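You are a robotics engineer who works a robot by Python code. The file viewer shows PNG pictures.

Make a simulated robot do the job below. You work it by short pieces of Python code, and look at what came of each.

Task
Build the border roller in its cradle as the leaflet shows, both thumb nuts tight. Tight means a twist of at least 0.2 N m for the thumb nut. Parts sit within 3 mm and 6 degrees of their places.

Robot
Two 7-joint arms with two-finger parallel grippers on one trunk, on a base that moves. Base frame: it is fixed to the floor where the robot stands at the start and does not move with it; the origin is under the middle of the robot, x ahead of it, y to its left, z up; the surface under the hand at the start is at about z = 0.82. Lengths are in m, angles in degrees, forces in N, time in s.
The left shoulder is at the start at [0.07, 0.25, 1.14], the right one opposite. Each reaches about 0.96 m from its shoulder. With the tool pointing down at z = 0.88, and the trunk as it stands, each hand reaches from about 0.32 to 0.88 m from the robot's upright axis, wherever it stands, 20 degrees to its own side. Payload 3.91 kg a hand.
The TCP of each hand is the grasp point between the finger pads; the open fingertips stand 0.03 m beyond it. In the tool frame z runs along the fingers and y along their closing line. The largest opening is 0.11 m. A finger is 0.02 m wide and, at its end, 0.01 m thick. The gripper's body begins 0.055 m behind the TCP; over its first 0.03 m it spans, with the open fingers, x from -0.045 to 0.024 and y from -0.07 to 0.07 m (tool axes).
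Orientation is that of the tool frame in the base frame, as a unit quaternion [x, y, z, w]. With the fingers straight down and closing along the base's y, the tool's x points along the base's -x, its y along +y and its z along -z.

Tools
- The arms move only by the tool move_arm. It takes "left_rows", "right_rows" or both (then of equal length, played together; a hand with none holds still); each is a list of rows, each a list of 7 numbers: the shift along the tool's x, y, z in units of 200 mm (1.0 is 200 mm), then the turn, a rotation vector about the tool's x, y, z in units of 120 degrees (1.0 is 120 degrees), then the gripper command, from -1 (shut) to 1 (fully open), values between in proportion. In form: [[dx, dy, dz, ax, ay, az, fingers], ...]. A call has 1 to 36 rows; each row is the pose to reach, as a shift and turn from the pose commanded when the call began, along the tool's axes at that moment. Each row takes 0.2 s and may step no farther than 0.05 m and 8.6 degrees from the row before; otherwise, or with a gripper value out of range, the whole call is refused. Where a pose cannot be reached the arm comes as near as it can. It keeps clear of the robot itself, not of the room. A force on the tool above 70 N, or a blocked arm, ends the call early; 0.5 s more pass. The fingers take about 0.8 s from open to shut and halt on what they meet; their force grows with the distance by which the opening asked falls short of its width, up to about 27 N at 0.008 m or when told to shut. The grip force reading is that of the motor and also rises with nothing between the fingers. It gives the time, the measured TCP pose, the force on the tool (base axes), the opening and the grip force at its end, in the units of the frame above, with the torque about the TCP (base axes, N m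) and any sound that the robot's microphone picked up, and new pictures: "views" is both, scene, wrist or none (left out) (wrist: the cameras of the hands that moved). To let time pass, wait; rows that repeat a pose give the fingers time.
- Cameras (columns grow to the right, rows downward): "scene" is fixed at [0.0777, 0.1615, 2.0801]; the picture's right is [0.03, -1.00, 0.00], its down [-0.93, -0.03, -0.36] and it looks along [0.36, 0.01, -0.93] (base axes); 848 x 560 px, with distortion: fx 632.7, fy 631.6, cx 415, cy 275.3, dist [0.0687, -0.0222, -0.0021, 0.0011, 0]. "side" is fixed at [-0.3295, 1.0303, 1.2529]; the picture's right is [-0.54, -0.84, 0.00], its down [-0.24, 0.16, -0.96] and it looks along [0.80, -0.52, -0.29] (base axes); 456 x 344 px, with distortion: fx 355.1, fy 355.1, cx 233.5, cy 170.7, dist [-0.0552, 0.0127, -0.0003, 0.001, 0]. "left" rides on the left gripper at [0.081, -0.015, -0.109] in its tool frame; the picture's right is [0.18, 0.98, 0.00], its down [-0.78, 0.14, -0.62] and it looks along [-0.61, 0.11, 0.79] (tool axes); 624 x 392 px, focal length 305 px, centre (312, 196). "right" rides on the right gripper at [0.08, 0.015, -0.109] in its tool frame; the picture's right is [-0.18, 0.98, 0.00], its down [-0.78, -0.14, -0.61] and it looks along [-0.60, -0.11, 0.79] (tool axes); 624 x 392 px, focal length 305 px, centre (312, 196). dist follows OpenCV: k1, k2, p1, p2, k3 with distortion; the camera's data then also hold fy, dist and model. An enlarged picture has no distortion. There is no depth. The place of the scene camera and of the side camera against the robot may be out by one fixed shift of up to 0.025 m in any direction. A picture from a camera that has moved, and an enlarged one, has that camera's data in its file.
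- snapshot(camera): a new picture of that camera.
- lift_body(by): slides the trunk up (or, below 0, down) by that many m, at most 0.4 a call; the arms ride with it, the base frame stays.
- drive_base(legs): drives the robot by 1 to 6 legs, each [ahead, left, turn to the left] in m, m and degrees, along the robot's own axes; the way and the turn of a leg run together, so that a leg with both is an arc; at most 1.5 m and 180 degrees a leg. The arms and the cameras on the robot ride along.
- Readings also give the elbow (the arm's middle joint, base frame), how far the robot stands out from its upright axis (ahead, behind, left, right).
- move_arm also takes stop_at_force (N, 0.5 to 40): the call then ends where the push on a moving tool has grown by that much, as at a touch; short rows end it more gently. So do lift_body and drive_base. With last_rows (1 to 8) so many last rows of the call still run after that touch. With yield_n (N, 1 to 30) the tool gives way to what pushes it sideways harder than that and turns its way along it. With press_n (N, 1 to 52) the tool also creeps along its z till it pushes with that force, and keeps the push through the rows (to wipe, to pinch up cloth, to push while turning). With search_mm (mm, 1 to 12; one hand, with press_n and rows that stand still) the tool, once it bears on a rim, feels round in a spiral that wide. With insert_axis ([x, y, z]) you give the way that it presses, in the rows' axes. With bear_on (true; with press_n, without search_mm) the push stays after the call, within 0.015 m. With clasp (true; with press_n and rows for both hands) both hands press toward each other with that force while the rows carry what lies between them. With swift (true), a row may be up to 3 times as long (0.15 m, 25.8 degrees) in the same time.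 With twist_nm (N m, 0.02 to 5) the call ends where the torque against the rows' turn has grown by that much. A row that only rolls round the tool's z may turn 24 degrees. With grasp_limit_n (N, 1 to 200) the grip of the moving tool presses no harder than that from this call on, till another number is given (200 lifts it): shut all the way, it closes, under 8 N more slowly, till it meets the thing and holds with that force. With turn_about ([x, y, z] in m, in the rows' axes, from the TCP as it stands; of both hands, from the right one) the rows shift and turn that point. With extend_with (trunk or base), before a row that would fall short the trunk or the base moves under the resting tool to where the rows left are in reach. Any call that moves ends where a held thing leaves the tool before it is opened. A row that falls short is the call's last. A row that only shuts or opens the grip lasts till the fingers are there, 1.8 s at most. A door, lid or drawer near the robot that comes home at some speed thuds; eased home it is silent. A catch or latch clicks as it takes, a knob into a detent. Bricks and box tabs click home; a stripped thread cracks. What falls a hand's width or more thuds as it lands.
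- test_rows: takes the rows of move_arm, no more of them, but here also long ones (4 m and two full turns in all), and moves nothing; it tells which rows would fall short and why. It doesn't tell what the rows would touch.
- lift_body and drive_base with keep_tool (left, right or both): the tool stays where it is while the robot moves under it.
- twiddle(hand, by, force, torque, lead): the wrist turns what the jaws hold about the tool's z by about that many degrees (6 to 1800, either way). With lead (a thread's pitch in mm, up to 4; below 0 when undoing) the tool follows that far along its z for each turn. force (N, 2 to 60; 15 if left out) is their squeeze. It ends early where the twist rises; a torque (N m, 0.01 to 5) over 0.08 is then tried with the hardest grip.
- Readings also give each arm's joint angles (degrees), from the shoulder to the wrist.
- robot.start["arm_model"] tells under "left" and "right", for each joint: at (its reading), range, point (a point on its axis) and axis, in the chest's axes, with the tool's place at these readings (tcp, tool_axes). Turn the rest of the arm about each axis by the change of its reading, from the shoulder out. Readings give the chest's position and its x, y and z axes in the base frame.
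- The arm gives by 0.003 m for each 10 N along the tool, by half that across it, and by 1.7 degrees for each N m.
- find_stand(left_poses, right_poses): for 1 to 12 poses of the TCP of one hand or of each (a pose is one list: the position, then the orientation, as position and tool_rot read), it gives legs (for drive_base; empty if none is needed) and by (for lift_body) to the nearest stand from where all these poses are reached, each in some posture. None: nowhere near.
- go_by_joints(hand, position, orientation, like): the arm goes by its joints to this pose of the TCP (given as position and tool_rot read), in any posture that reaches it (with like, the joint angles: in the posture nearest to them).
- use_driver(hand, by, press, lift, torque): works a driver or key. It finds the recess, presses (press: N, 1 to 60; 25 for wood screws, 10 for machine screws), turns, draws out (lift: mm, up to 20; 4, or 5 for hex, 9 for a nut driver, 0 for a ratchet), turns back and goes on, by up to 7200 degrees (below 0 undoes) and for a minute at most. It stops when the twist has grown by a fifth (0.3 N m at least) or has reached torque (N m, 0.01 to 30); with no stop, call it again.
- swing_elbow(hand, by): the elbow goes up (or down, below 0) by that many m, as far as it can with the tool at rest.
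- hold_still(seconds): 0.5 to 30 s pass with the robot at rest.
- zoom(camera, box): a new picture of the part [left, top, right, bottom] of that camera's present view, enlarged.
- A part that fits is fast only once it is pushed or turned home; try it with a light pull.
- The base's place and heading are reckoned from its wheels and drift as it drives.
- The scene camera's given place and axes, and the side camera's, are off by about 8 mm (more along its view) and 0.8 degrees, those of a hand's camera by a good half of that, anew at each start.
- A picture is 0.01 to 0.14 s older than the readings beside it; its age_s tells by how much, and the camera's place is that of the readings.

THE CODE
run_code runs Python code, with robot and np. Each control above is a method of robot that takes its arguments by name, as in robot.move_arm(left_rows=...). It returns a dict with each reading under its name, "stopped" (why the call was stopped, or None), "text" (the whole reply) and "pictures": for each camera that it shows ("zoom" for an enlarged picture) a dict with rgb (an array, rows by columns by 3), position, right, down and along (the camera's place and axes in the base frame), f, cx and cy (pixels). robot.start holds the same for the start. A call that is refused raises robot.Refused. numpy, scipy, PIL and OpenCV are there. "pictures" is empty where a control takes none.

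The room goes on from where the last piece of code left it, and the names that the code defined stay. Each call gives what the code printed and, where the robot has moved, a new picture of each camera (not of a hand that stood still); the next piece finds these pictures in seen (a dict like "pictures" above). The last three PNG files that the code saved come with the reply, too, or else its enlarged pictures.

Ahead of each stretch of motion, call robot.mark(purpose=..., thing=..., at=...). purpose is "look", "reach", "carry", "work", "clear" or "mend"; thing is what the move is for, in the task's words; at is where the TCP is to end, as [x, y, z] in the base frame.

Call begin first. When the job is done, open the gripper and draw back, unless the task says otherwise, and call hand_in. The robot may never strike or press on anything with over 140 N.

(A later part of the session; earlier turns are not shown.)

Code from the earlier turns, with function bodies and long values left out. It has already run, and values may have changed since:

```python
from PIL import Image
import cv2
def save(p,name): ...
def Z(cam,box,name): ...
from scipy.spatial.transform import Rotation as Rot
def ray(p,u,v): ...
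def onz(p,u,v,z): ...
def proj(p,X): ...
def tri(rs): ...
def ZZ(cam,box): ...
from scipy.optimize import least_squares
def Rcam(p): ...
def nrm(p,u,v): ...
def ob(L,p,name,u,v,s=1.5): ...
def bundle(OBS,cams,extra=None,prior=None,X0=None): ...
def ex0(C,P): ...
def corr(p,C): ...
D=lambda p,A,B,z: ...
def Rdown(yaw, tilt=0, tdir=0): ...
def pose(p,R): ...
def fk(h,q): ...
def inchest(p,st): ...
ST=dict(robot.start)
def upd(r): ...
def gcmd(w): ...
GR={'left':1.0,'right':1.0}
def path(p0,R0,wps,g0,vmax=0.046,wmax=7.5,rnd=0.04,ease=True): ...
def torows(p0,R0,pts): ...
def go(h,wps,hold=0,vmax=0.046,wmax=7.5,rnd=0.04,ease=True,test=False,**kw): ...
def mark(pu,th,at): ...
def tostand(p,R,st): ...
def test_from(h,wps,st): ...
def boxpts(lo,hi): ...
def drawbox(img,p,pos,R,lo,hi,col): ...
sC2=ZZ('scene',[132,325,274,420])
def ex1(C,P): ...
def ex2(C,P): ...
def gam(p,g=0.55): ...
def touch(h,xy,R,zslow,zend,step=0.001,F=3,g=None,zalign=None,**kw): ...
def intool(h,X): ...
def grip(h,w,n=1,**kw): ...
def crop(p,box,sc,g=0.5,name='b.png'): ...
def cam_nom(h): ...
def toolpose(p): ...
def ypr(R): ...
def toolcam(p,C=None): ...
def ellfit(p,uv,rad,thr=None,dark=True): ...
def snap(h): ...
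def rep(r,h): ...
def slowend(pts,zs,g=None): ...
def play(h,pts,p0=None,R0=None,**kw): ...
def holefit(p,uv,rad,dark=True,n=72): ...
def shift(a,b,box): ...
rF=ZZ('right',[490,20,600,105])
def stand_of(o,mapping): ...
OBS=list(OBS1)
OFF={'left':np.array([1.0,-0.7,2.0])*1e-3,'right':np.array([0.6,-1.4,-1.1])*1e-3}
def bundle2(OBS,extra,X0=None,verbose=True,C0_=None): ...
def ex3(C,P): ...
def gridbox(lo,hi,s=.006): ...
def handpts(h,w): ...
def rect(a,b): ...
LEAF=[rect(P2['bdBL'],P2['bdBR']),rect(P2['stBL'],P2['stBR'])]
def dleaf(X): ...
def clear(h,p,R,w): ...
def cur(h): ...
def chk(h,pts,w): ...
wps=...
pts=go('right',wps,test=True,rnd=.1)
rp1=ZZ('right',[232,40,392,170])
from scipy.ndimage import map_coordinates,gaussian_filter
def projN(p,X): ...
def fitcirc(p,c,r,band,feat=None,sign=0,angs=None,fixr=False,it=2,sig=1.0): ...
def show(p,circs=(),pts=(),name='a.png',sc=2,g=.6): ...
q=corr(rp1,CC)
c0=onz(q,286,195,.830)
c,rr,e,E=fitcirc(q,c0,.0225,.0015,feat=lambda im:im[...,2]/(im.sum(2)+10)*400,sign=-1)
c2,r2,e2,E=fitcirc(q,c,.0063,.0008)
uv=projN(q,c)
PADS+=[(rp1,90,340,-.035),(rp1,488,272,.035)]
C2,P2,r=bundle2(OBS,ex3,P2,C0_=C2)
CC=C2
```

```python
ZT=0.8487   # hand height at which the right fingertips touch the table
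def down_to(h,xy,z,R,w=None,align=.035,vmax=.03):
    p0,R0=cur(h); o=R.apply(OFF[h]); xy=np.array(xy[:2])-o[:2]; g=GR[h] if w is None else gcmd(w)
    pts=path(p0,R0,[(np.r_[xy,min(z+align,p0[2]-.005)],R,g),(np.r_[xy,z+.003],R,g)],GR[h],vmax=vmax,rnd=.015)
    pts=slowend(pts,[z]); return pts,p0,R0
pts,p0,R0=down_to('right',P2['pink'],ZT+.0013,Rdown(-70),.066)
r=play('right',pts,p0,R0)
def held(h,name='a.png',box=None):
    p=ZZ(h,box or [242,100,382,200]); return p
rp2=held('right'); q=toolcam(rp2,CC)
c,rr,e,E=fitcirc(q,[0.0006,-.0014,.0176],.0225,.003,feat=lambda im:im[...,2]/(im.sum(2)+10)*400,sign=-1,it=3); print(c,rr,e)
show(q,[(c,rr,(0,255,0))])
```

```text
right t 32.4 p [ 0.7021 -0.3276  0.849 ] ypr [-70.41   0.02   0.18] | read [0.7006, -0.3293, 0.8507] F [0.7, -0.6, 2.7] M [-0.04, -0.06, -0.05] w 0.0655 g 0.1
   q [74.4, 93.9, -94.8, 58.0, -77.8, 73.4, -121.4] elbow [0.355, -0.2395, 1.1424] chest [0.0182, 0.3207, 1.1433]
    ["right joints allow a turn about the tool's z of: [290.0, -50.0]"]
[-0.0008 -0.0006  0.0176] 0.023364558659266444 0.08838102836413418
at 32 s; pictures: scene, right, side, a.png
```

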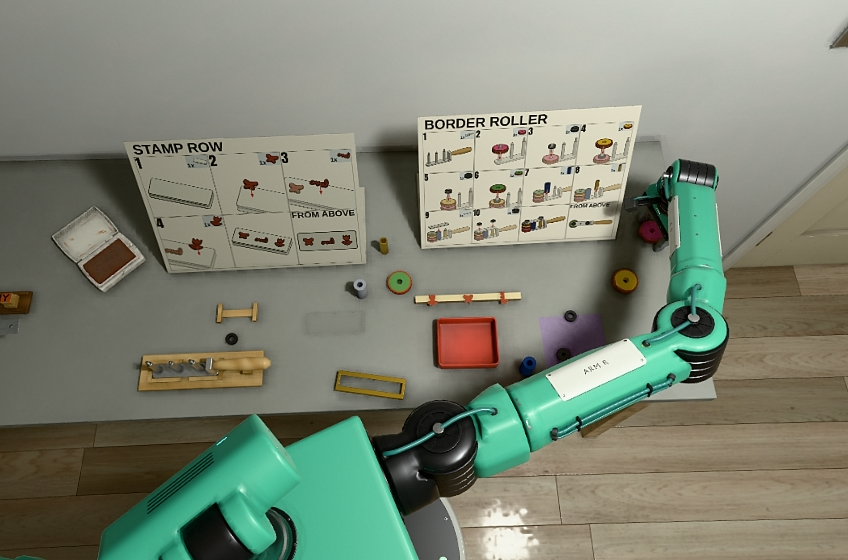

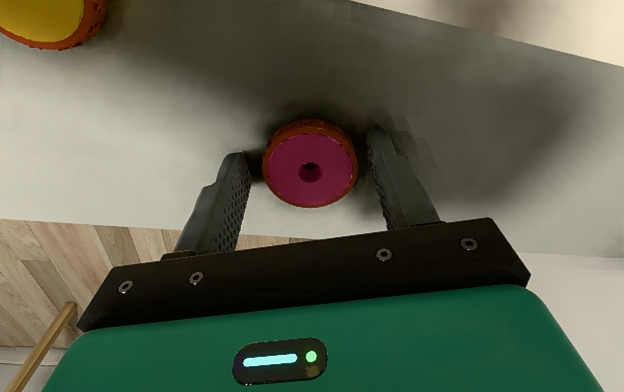

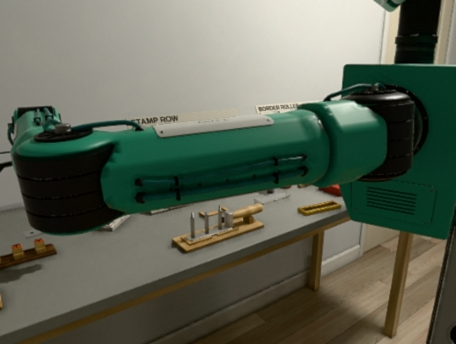

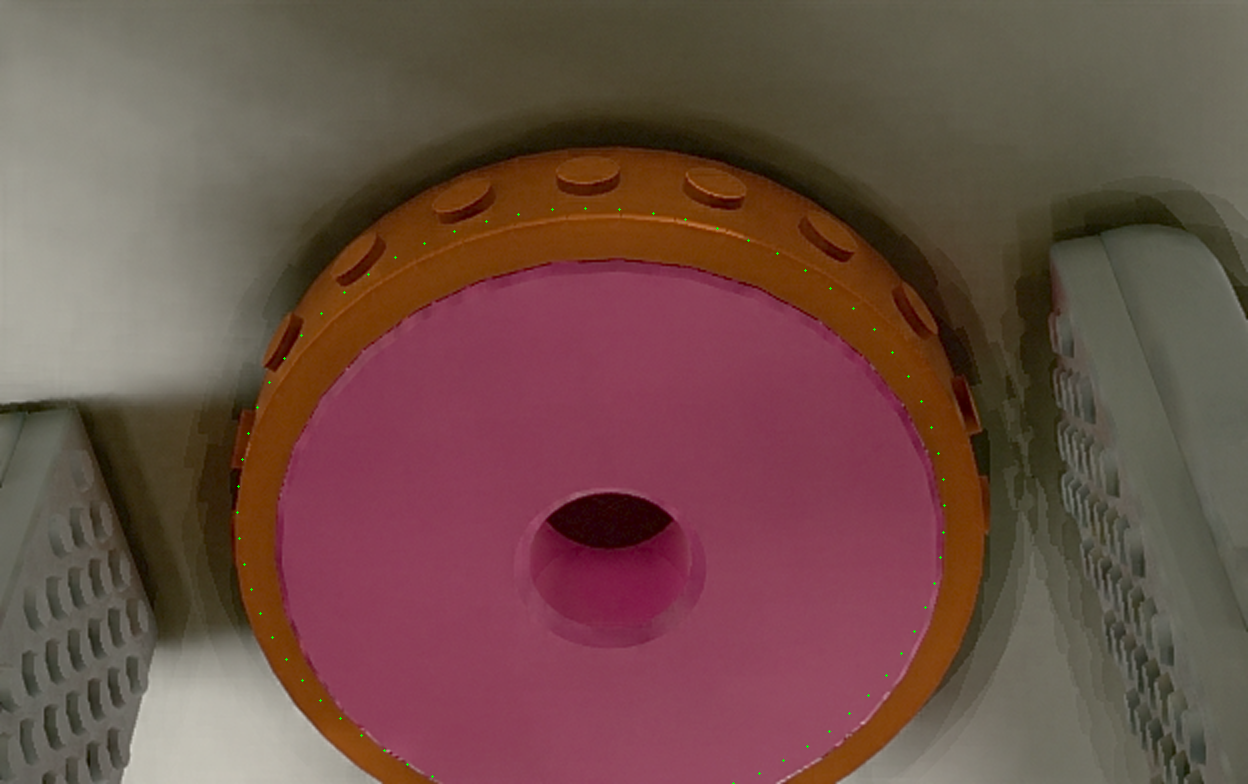

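```python
def close(h,limit=18,up=0.0,n=1,shift=(0,0)):
    d=[shift[0]/.2,shift[1]/.2,-up/.2]
    rows=([d+[0,0,0,GR[h]]] if (up or any(shift)) else [])+[d+[0,0,0,-1]]*n
    r=upd(robot.move_arm(**{h+'_rows':rows},grasp_limit_n=limit)); GR[h]=-1; rep(r,h); return r
FEAT=dict(pink=lambda im:im[...,2]/(im.sum(2)+10)*400, yellow=lambda im:im[...,1]/(im.sum(2)+10)*400, green=lambda im:im[...,1]/(im.sum(2)+10)*400)
def wheelfit(q,uv,z,col):
    c=onz(q,*uv,z); c,rr,e,E=fitcirc(q,c,.0225,.003,feat=FEAT[col],sign=-1,fixr=True,it=2)
    return fitcirc(q,c,.0225,.0012,feat=FEAT[col],sign=-1,it=2)[:3]
HB=[222,105,402,218]
r=close('right',18,up=.001)
rp3=ZZ('right',HB); q=toolcam(rp3,CC)
c,rr,e=wheelfit(q,(305,235),.0186,'pink'); print(c,rr,e); show(q,[(c,rr,(0,255,0))])
```

```text
right t 33.6 p [ 0.7035 -0.327   0.8493] ypr [-70.5    0.24   0.14] | read [0.702, -0.3283, 0.8513] F [-1.0, 0.0, 1.0] M [0.01, -0.01, -0.02] w 0.0501 g 15.9
   q [74.4, 93.8, -94.6, 57.9, -77.9, 73.6, -121.3] elbow [0.3557, -0.2339, 1.1431] chest [0.0183, 0.3207, 1.1432]
    ["right joints allow a turn about the tool's z of: [290.0, -50.0]"]
[-0.004  -0.0016  0.0186] 0.022385815033384368 0.053033106276284436
at 34 s; pictures: scene, right, side, a.png
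```

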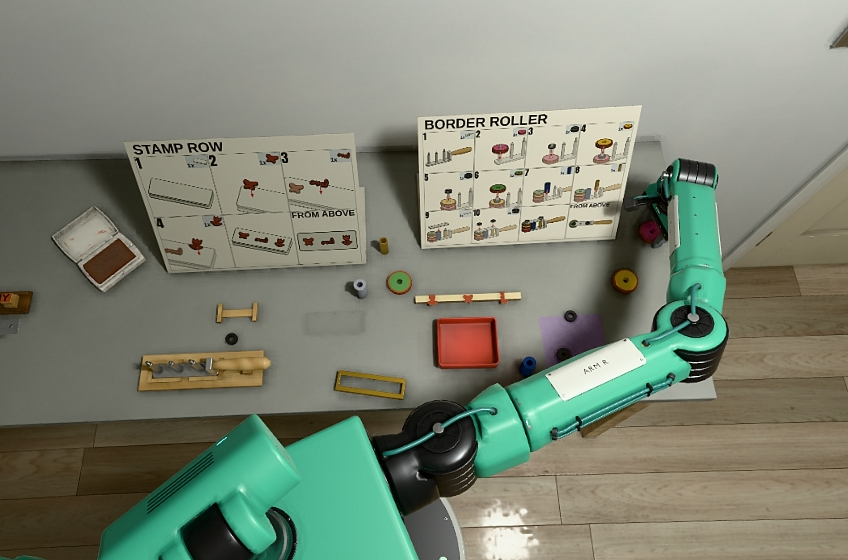

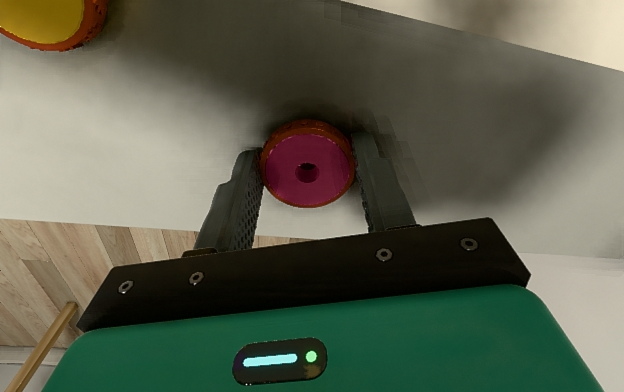

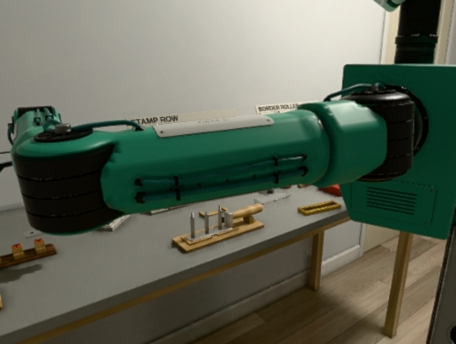

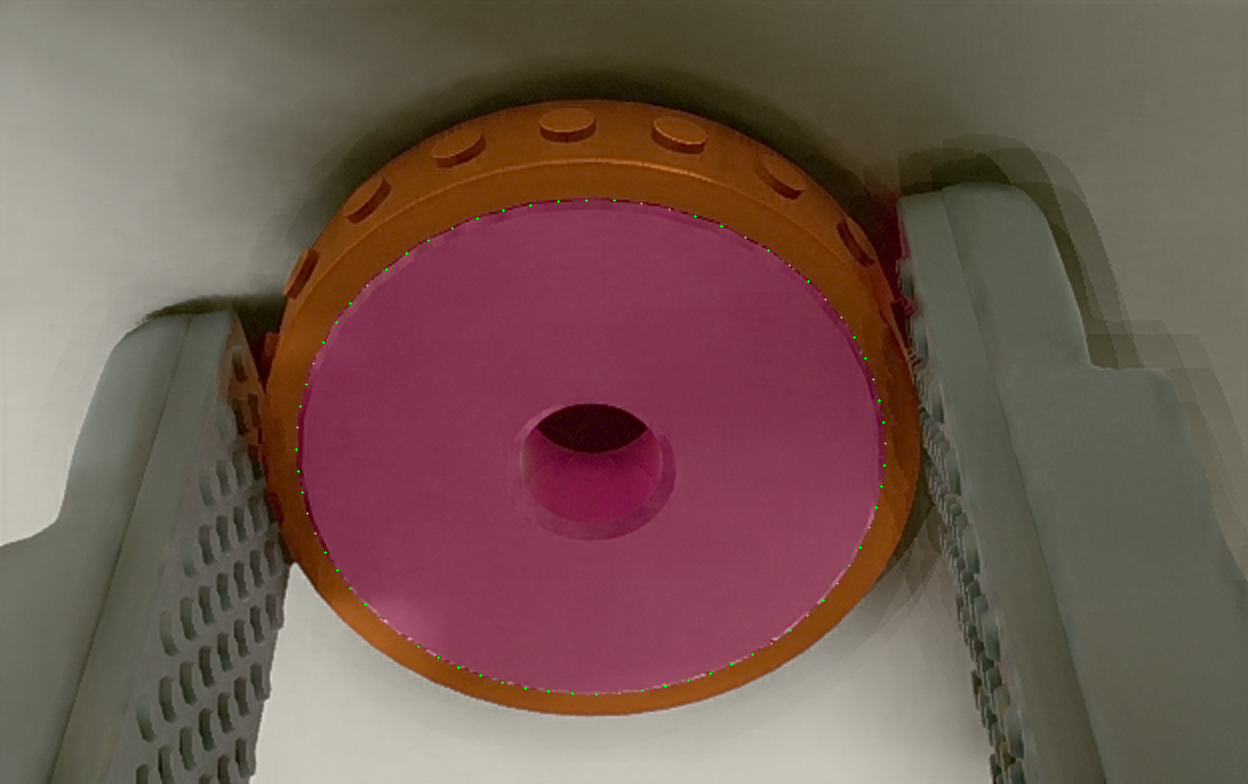

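```python
RP=Rdown(-86.2)
def carry_wps(p,R,dest,via=(),lift=.07):
    return [(p+[0,0,lift],R,None)]+list(via)+[(dest,RP,None)]
p,R=cur('right'); inhand=np.array([-.004,-.0016,0])
dest=np.r_[P2['post1'][:2],.997]-RP.apply(inhand)
wps=[(p+[-.005,0,.08],R,None),((.60,-.17,.98),Rdown(-75),None),((.47,.25,1.0),Rdown(-84),None),(dest,RP,None)]
pts=go('right',wps,test=True,rnd=.12,vmax=.042); chk('right',pts,.05); print(np.round([q[0] for q in pts[:8]],3))
mark('carry','pink wheel',(dest[0],dest[1],.866))
r=go('right',wps,rnd=.12,vmax=.042)
rp4=ZZ('right',HB); print(shift(rp3,rp4,(240,190,350,280)))
rq1=ZZ('right',[212,0,412,140]); Image.fromarray(gam(rq1,.7)).resize((1248,784),Image.BICUBIC).save('a.png')
```

```text
30 every row is in reach
leaflet clearance [0.0368 0.1711]
[[ 0.703 -0.327  0.864]
 [ 0.701 -0.327  0.892]
 [ 0.693 -0.317  0.924]
 [ 0.675 -0.29   0.941]
 [ 0.654 -0.256  0.952]
 [ 0.634 -0.222  0.962]
 [ 0.615 -0.187  0.971]
 [ 0.598 -0.151  0.977]]
right t 40.8 p [0.3672 0.6827 0.9912] ypr [-86.05  -0.27  -0.11] | read [0.3657, 0.6814, 0.9914] F [0.2, 0.0, 0.0] M [0.02, 0.01, -0.03] w 0.0501 g 15.0
   q [91.0, -4.3, -84.5, 88.8, -89.5, 95.6, 25.1] elbow [0.5248, 0.3441, 1.1519] chest [0.0195, 0.3249, 1.1401]
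    ["right joints allow a turn about the tool's z of: [160.0, -190.0]"]
[-5.62 22.69  0.66]
at 41 s; pictures: scene, right, side, a.png
```

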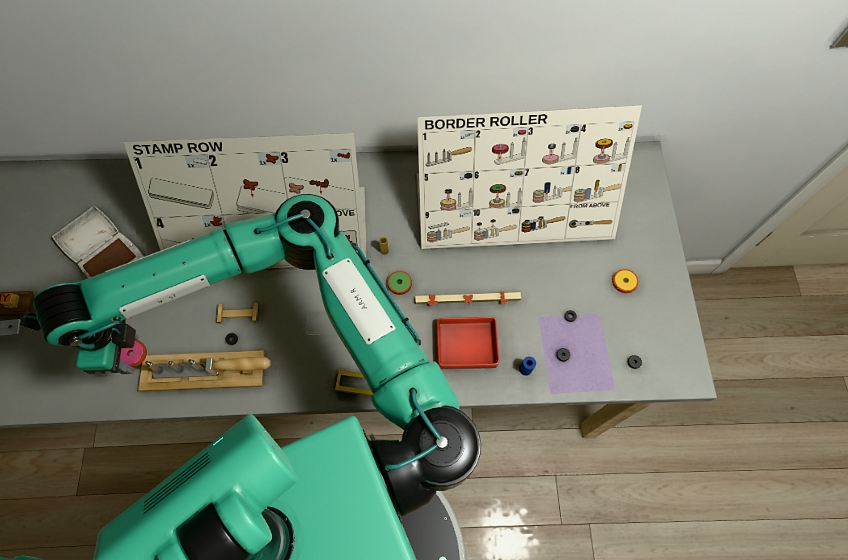

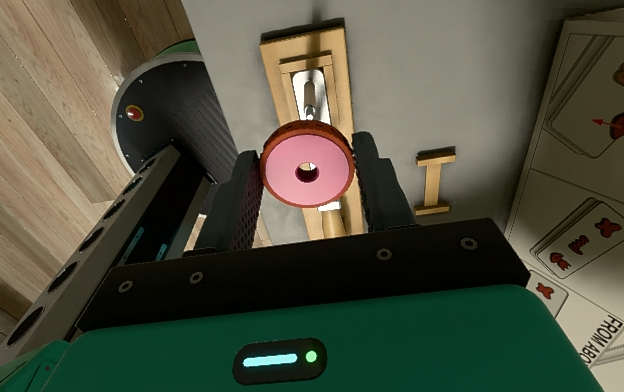

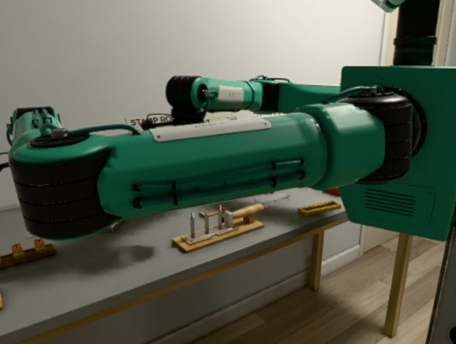

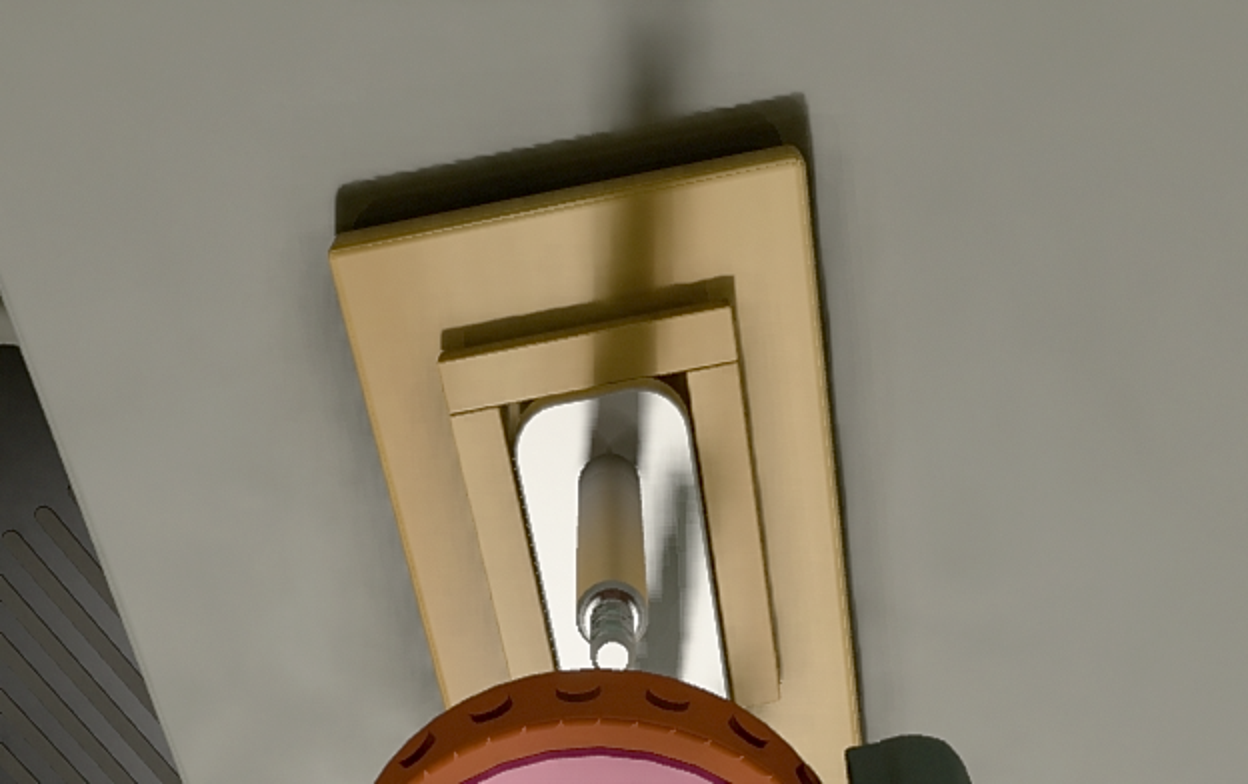

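```python
rq2=ZZ('right',[258,62,362,127]); Image.fromarray(gam(rq2,.8)).resize((1248,784),Image.BICUBIC).save('b.png')
q=toolcam(rp4,CC); c,rr,e=wheelfit(q,(297,233),.0193,'pink'); print('wheel',c,rr,e); show(q,[(c,rr,(0,255,0))],name='a.png')
```

```text
wheel [-0.0044 -0.0017  0.0193] 0.02240961328280801 0.03972296585157942
at 41 s; pictures: b.png, a.png
```

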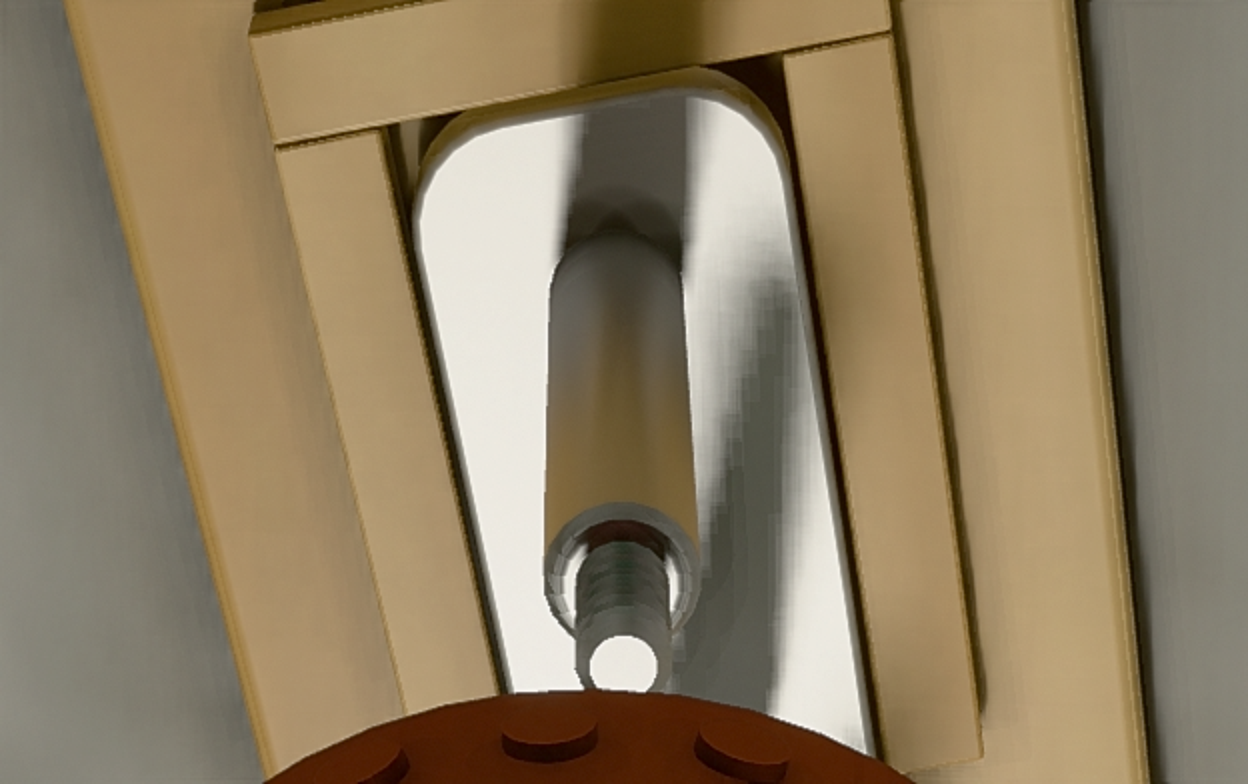

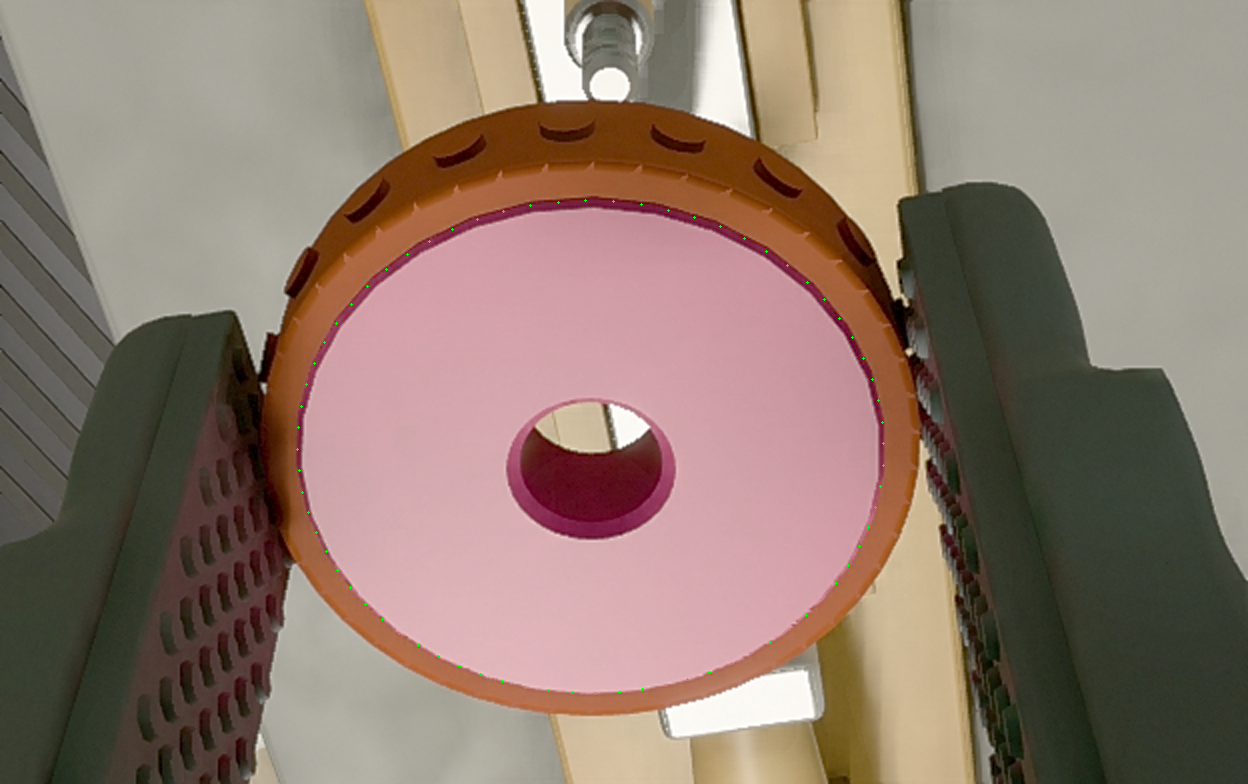

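```python
for a in [(rq2,'post1',623/2,667/2),(rq2,'J1',276/2,148/2),(rq2,'J2',386/2,128/2),(rq2,'J3',785/2,57/2),(rq2,'J4',893/2,34/2),
 (rF,'J1',913/2,227/2),(rF,'J2',873/2,284/2),(rF,'J3',723/2,501/2),(rF,'J4',692/2,555/2),(sC2,'J4',134,209),(sC2,'J1',119,341)]: ob(OBS,*a,s=1.5)
OBS=[o for o in OBS if o[5] not in('crFL','crBL')]
PADS+=[(rp3,233/2,310/2,-.025),(rp3,898/2,198/2,.025)]
def ex4(C,P): return ex3(C,P)+[(P['J1'][2]-P[n][2])/.0002 for n in('J2','J3','J4')]+[(P['pink'][2]-.830)/.0005]
C2,P2,r=bundle2(OBS,ex4,P2,C0_=C2); CC=C2
for n in('post1','post2','post3','J1','J2','J3','J4','yellow','spA','spB'): print(n,P2[n])
p,R=cur('right'); q=toolcam(rq2,CC)
for zt in(.8985,.8995,.9005):
    X=onz(q,623/2,667/2,p[2]-zt); print(zt,X,p+R.apply(X))
q=toolcam(rp4,CC); cw,rr,e=wheelfit(q,(297,233),.0193,'pink'); print('wheel',cw,rr,e)
q=corr(rq2,CC); Pw=onz(q,623/2,667/2,P2['post1'][2])
show(q,[(np.r_[Pw[:2],z],r_,col) for z,r_,col in((Pw[2],.002,(255,0,0)),(Pw[2]-.001,.003,(255,0,0)),(.8865,.005,(0,255,0)),(.836,.005,(0,255,255)))],name='a.png',g=.8)
```

```text
scene [0.0019 0.0068 0.0063] [ 1.1056 -0.2263  0.2524]
side [ 0.0115  0.0127 -0.0008] [-0.02    0.1022 -0.3104]
left [-0.0005 -0.0011  0.0008] [ 0.1147 -0.3564  0.2543]
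right [ 0.0004  0.002  -0.0083] [0.1712 0.3732 0.2182]
drift [[ 0.0013 -0.0012]
 [-0.      0.0015]] [-0.1466 -0.5109]
rms 0.408276104909695 [('scene', 'stBL', array([0.7, 3.3]))]
post1 [0.3685 0.6787 0.8995]
post2 [0.3716 0.6387 0.8928]
post3 [0.3741 0.5989 0.8994]
J1 [0.3452 0.6924 0.8322]
J2 [0.3531 0.6929 0.8322]
J3 [0.3826 0.6944 0.8321]
J4 [0.3903 0.6952 0.8322]
yellow [ 0.5861 -0.2632  0.8301]
spA [ 0.507  -0.1439  0.8255]
spB [0.4412 0.5504 0.8254]
0.8985 [-0.0055 -0.0001  0.0927] [0.3679 0.677  0.8985]
0.8995 [-0.0051 -0.      0.0917] [0.368  0.6775 0.8995]
0.9005 [-0.0047  0.0001  0.0907] [0.368  0.6779 0.9005]
wheel [-0.0044 -0.0016  0.0193] 0.022422183467967444 0.05261423462504489
at 41 s; pictures: a.png
```

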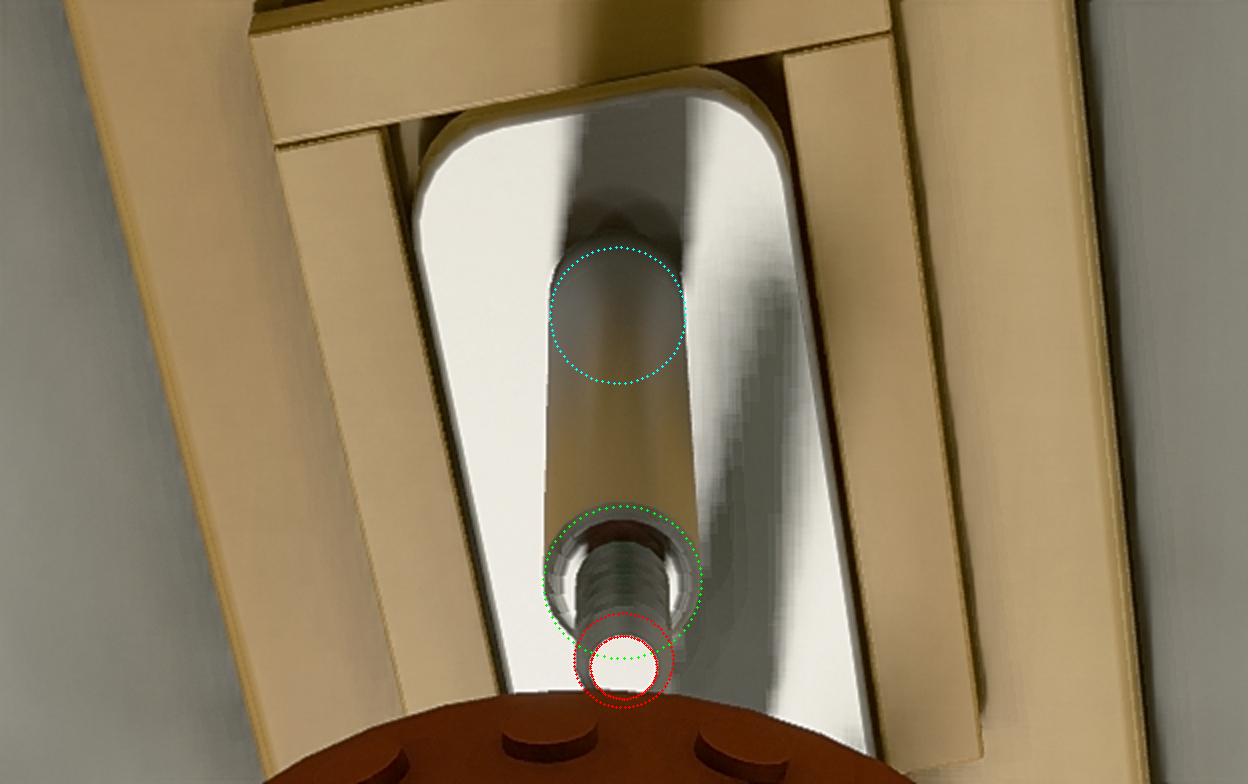

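```python
def rel(h,ds,g=None,**kw):
    g=GR[h] if g is None else g
    rows=[[d[0]/.2,d[1]/.2,d[2]/.2,0,0,0,g] for d in ds]
    r=upd(robot.move_arm(**{h+'_rows':[[float(v) for v in row] for row in rows]},**kw)); GR[h]=g; rep(r,h); return r
def sink(dx,dy,dz,slow=.016,vs=.005,vf=.02,done=None):
    """rows down by dz: quick first, the last `slow` m gently; sideways part done before the slow part"""
    fast=max(0,dz-slow); out=[]
    if fast>0:
        n=max(2,int(np.ceil(fast/vf*1.3)))
        for i in range(1,n+1):
            u=i/n; s=u*u*(3-2*u)*.6+.4*u; k=min(1,u/.75); out.append((dx*k,dy*k,fast*s))
    m=int(np.ceil((dz-fast)/vs))
    for i in range(1,m+1): out.append((dx,dy,fast+(dz-fast)*i/m))
    return out
r=rel('right',sink(-.0007,.0016,.0734))
rq3=ZZ('right',[255,137,359,202]); q=toolcam(rq3,CC)
show(q,[(cw,.0063,(0,255,0))],g=.7); rq3w=ZZ('right',[212,40,412,165]); save(rq3w,'b.png')
```

```text
right t 42.8 p [0.3671 0.6789 0.9198] ypr [-86.02  -0.29  -0.2 ] | read [0.3656, 0.678, 0.9204] F [-0.8, 0.4, 0.1] M [0.0, -0.02, 0.01] w 0.0501 g 15.7
   q [85.8, -3.8, -89.8, 89.2, -94.6, 90.6, 25.0] elbow [0.5242, 0.3417, 1.1117] chest [0.0194, 0.325, 1.1401]
    ["right joints allow a turn about the tool's z of: [150.0, -190.0]"]
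at 43 s; pictures: scene, right, side, a.png, b.png
```

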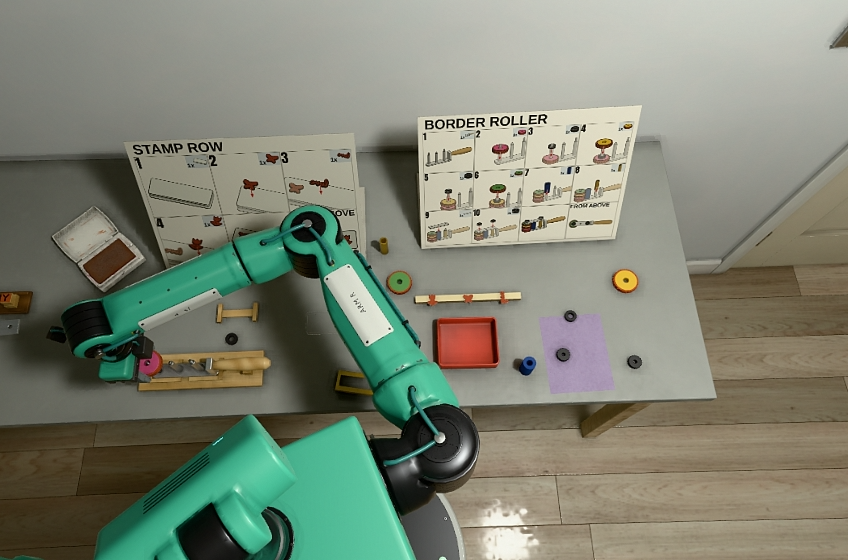

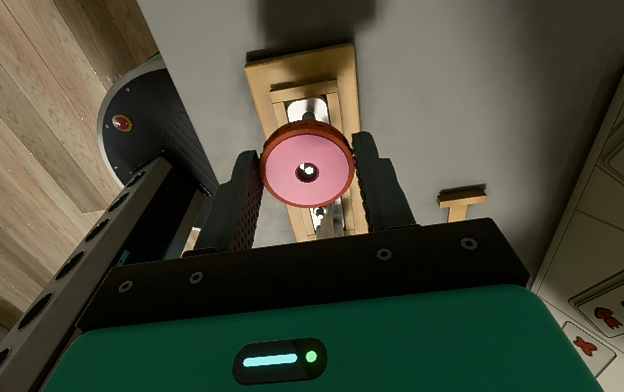

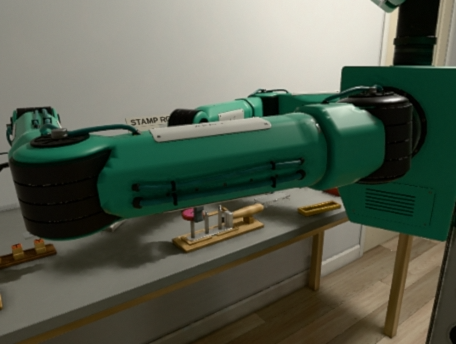

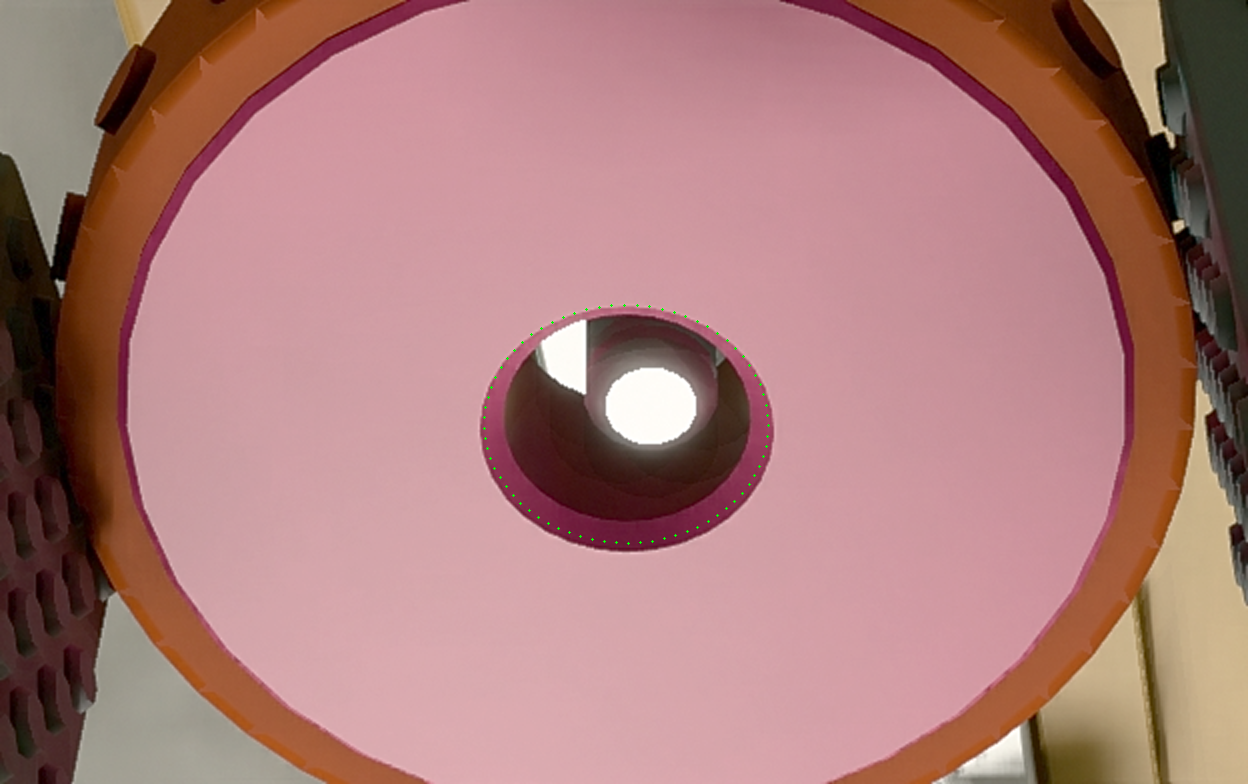

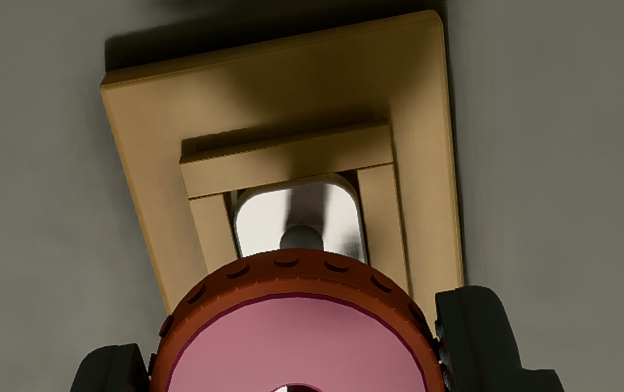

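```python
def pnp_t(obs,R,p0):
    """hand position from known world points; obs=(picture,name,u,v); R = hand orientation"""
    def fn(x):
        Rx=R*Rot.from_rotvec(x[3:]); out=[]
        for p,n,u,v in obs:
            q=toolcam(p,CC); out+=list((proj(q,Rx.inv().apply(P2[n]-x[:3]))-[u,v])/p['f']*1000)
        return np.r_[out,x[3:]/np.radians(.12)]
    s=least_squares(fn,np.r_[p0,0,0,0],x_scale=1e-3); return s.x[:3],R*Rot.from_rotvec(s.x[3:]),np.round(s.fun,1)
rq3j=ZZ('right',[250,68,354,133]); Image.fromarray(gam(rq3j,.6)).resize((1248,784),Image.BICUBIC).save('a.png')
p,R=cur('right'); q=toolcam(rq3,CC)
for z in(.0193,.0203,.0213): print(z,onz(q,650.5/2-.25,405/2-.25,z))
cb,rb,e,_=fitcirc(q,cw,.0065,.0005,feat=lambda im:im[...,1],sign=1); print('bore',cb,rb,e)
cs,rs_,e,_=fitcirc(q,onz(q,325,202.3,.0203),.002,.0005,feat=lambda im:im[...,1],sign=-1); print('stud',cs,rs_,e)
```

```text
0.0193 [-0.0035 -0.0003  0.0193]
0.0203 [-0.0041 -0.0004  0.0203]
0.0213 [-0.0048 -0.0005  0.0213]
bore [-0.0047 -0.0016  0.0193] 0.0065056778785133815 0.012003529614984472
stud [-0.0042 -0.0004  0.0203] 0.002035104891359506 0.016411505888157048
at 43 s; pictures: a.png
```

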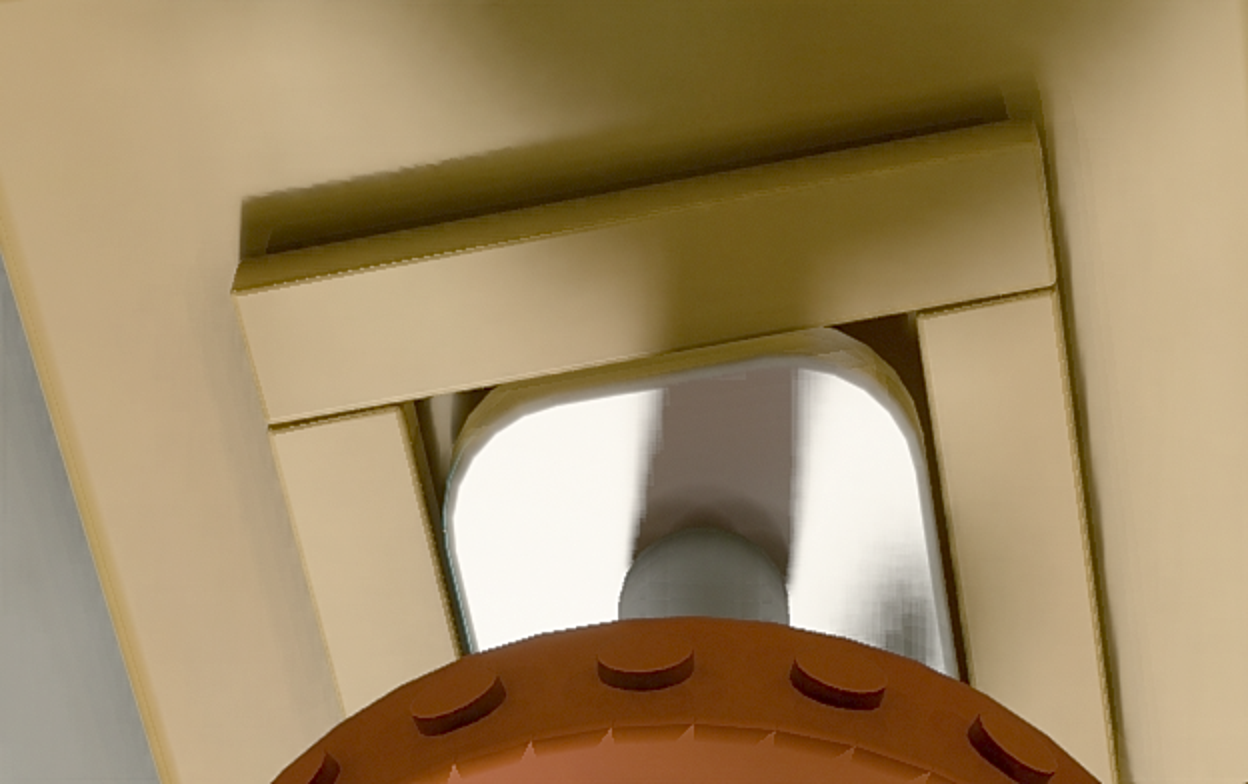

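```python
for a in [(rq3,'post1',325,202.3),(rq3j,'J1',270/2,429/2),(rq3j,'J2',405/2,404/2),(rq3j,'J3',920/2,315/2),(rq3j,'J4',1056/2,288/2)]: ob(OBS,*a,s=1.0)
C2,P2,r=bundle2(OBS,ex4,P2,C0_=C2); CC=C2
for n in('post1','post2','post3','J1','J2','J3','J4'): print(n,P2[n])
obs=[(rq3,'post1',325,202.3),(rq3j,'J1',270/2,429/2),(rq3j,'J2',405/2,404/2),(rq3j,'J3',920/2,315/2),(rq3j,'J4',1056/2,288/2)]
pv,Rv,e=pnp_t(obs,R,p); print(pv,ypr(Rv),e,'post in hand',Rv.inv().apply(P2['post1']-pv),'base in hand',Rv.inv().apply(np.r_[P2['post1'][:2],.834]-pv))
q=toolcam(rq3,CC); cb,rb,e,_=fitcirc(q,cw,.0065,.0005,feat=lambda im:im[...,1],sign=1); print('bore',cb,rb,e)
```

```text
scene [0.0015 0.0085 0.0068] [ 1.1766 -0.2097  0.2312]
side [ 0.0132  0.0106 -0.0004] [-0.101   0.046  -0.3314]
left [-0.0005 -0.0011  0.0007] [ 0.1264 -0.357   0.2302]
right [ 0.0004  0.0018 -0.0085] [0.1257 0.3843 0.1954]
drift [[ 0.0014 -0.0013]
 [ 0.0003  0.0016]] [-0.1462 -0.5059]
rms 0.4040079605338422 [('scene', 'stBL', array([0.7, 3.3]))]
post1 [0.368  0.6779 0.9005]
post2 [0.3711 0.638  0.8937]
post3 [0.3736 0.5981 0.9004]
J1 [0.3447 0.6913 0.8334]
J2 [0.3526 0.6918 0.8334]
J3 [0.382  0.6935 0.8333]
J4 [0.3896 0.6942 0.8335]
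[0.3679 0.6815 0.9199] [-86.02  -0.29  -0.19] [-0.   0.1  0.  -0.1  0.1 -0.1 -0.1  0.1 -0.  -0.  -0.   0.   0. ] post in hand [-0.0036 -0.0002  0.0195] base in hand [-0.0033 -0.0006  0.086 ]
bore [-0.0046 -0.0015  0.0193] 0.006513040953658131 0.011619256637612981
at 43 s; pictures: none, as the robot has not moved
```

```python
def slide(h,dx,dy,dz,first=.007,last=.004,F=4,**kw):
    zs=[0.0005]+list(np.arange(.0025,first,.002)); z0=zs[-1]; z1=dz-last
    if z1>z0:
        n=int(np.ceil((z1-z0)/.005)); zs+=[z0+(z1-z0)*i/n for i in range(1,n+1)]
    z0=zs[-1]; m=int(np.ceil((dz-z0)/.001)); zs+=[z0+(dz-z0)*i/m for i in range(1,m+1)]
    return rel(h,[(dx,dy,z) for z in zs],stop_at_force=F,**kw)
mark('work','pink wheel',(.369,.682,.8645))
r=slide('right',.001,.0014,.058,last=.006)
rq4=ZZ('right',[212,40,412,215]); save(rq4,'b.png')
z=ZZ('side',[165,195,241,252]); Image.fromarray(gam(z,.7)).resize((912,694),Image.BICUBIC).save('a.png')
```

```text
right t 47.1 p [0.37   0.6789 0.8661] ypr [-85.95  -0.21  -0.14] | read [0.369, 0.6771, 0.8677] F [-1.6, -0.4, 0.6] M [-0.02, 0.03, 0.01] w 0.0501 g 15.4
   q [81.9, -3.8, -93.6, 87.8, -98.3, 86.8, 24.1] elbow [0.5214, 0.3401, 1.086] chest [0.0192, 0.3248, 1.14]
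    ["right joints allow a turn about the tool's z of: [150.0, -190.0]", "stopped in row 19 (right hand): the force on the tool changed by as much as was asked; the commanded pose now lies on the row's line, as far along as the tool got"]
at 47 s; pictures: scene, right, side, b.png, a.png
```

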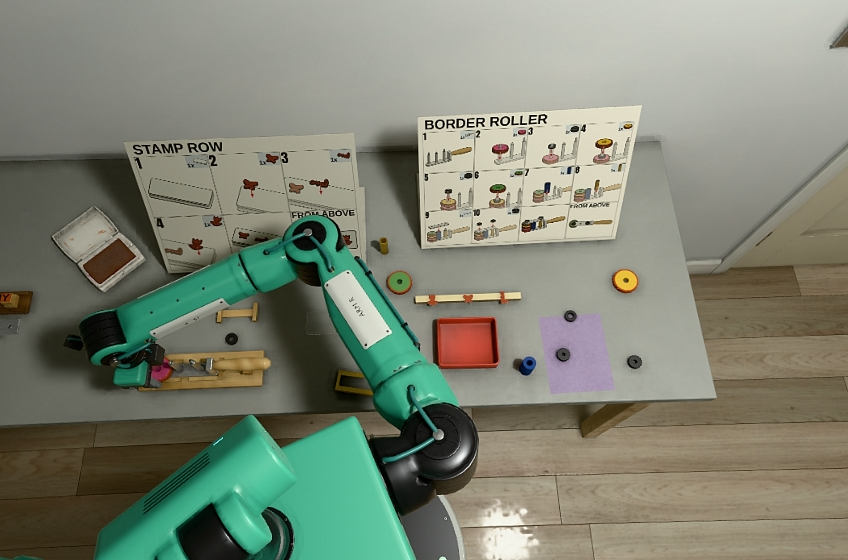

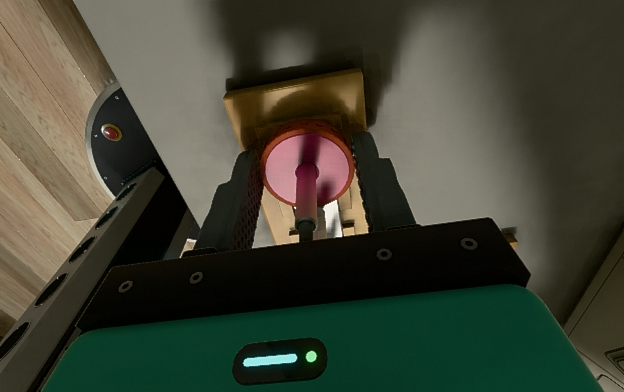

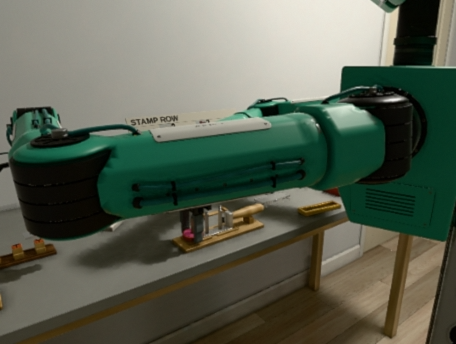

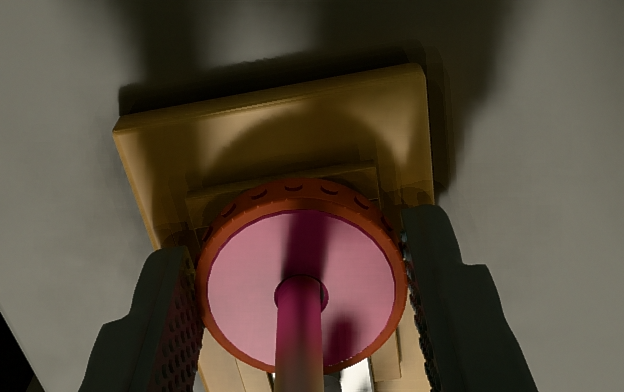

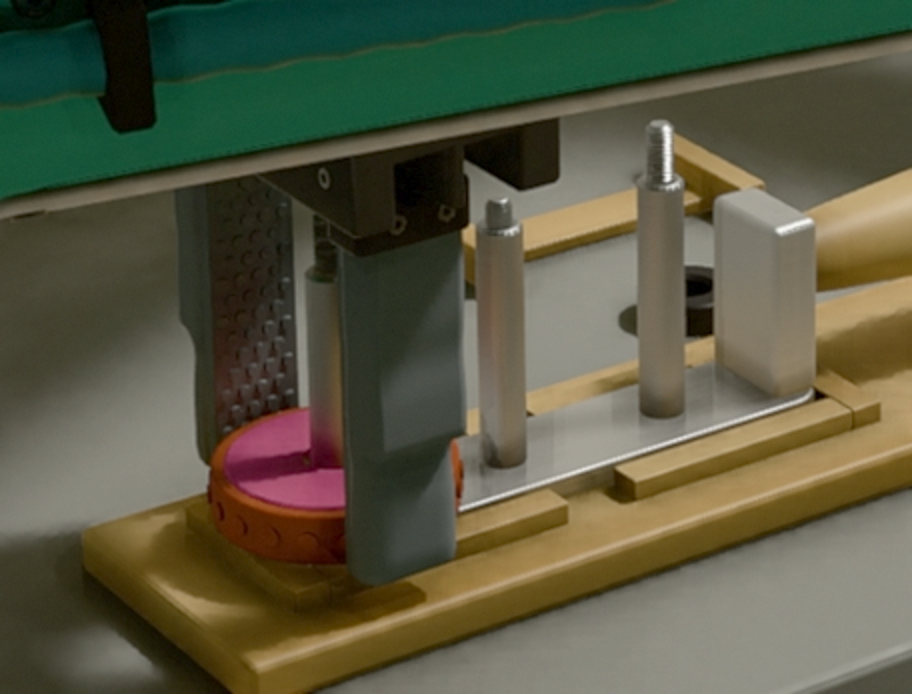

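```python
def fromypr(e): return Rot.from_euler('zyx',e,degrees=True)*Rot.from_quat([0,1,0,0])
RC={'right':fromypr([-86.0,-.25,-.15]),'left':cur('left')[1]}
def blend(h,k=.3):
    Rm=cur(h)[1]; RC[h]=RC[h]*Rot.from_rotvec((RC[h].inv()*Rm).as_rotvec()*k)
def move(h,wps,openw=None,vmax=.046,wmax=7.5,rnd=.06,tail=(),test=False,wchk=.07,**kw):
    p0,_=cur(h); R0=RC[h]; g=GR[h]; pts=[]
    if openw is not None: g=gcmd(openw); pts=[(p0,R0,g)]
    W=[];R=R0;gg=g
    for w in wps:
        R=w[1] if w[1] is not None else R; gg=gcmd(w[2]) if w[2] is not None else gg; W.append((np.array(w[0],float),R,gg))
    pts+=path(p0,R0,W,g,vmax,wmax,rnd)
    if len(tail): pts=slowend(pts,tail)
    rows=torows(p0,R0,pts)
    t=robot.test_rows(**{h+'_rows':rows})['text']; cl=np.min([clear(h,p,R_,wchk) for p,R_,_ in pts],axis=0)
    print(len(rows),t,'leaflets',cl)
    if test: return pts
    assert t.startswith('every row') and cl.min()>.008
    r=upd(robot.move_arm(**{h+'_rows':rows},**kw)); GR[h]=gg; RC[h]=R; blend(h); rep(r,h); return r
p,R=cur('right'); sb=P2['spB']; Rs=Rdown(-8)
wps=[(np.r_[p[:2],.965],None,.062),((.43,.575,.955),Rdown(-20),.044),(np.r_[sb[:2],.915],Rs,.04)]
pts=move('right',wps,openw=.062,test=True,rnd=.03); print(np.round([np.r_[q[0],ypr(q[1])[0]] for q in pts],3))
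```

```text
16 every row is in reach leaflets [0.4019 0.1521]
[[  0.37    0.679   0.866 -86.   ]
 [  0.37    0.679   0.882 -86.   ]
 [  0.37    0.679   0.912 -86.   ]
 [  0.371   0.678   0.953 -86.   ]
 [  0.375   0.67    0.964 -80.21 ]
 [  0.382   0.659   0.963 -73.03 ]
 [  0.388   0.647   0.962 -65.84 ]
 [  0.395   0.636   0.961 -58.66 ]
 [  0.401   0.625   0.96  -51.47 ]
 [  0.408   0.613   0.959 -44.29 ]
 [  0.414   0.602   0.958 -37.1  ]
 [  0.421   0.591   0.957 -29.92 ]
 [  0.428   0.579   0.955 -22.73 ]
 [  0.434   0.566   0.94  -15.54 ]
 [  0.438   0.555   0.923 -10.51 ]
 [  0.441   0.55    0.915  -8.   ]]
at 47 s; pictures: scene, side
```

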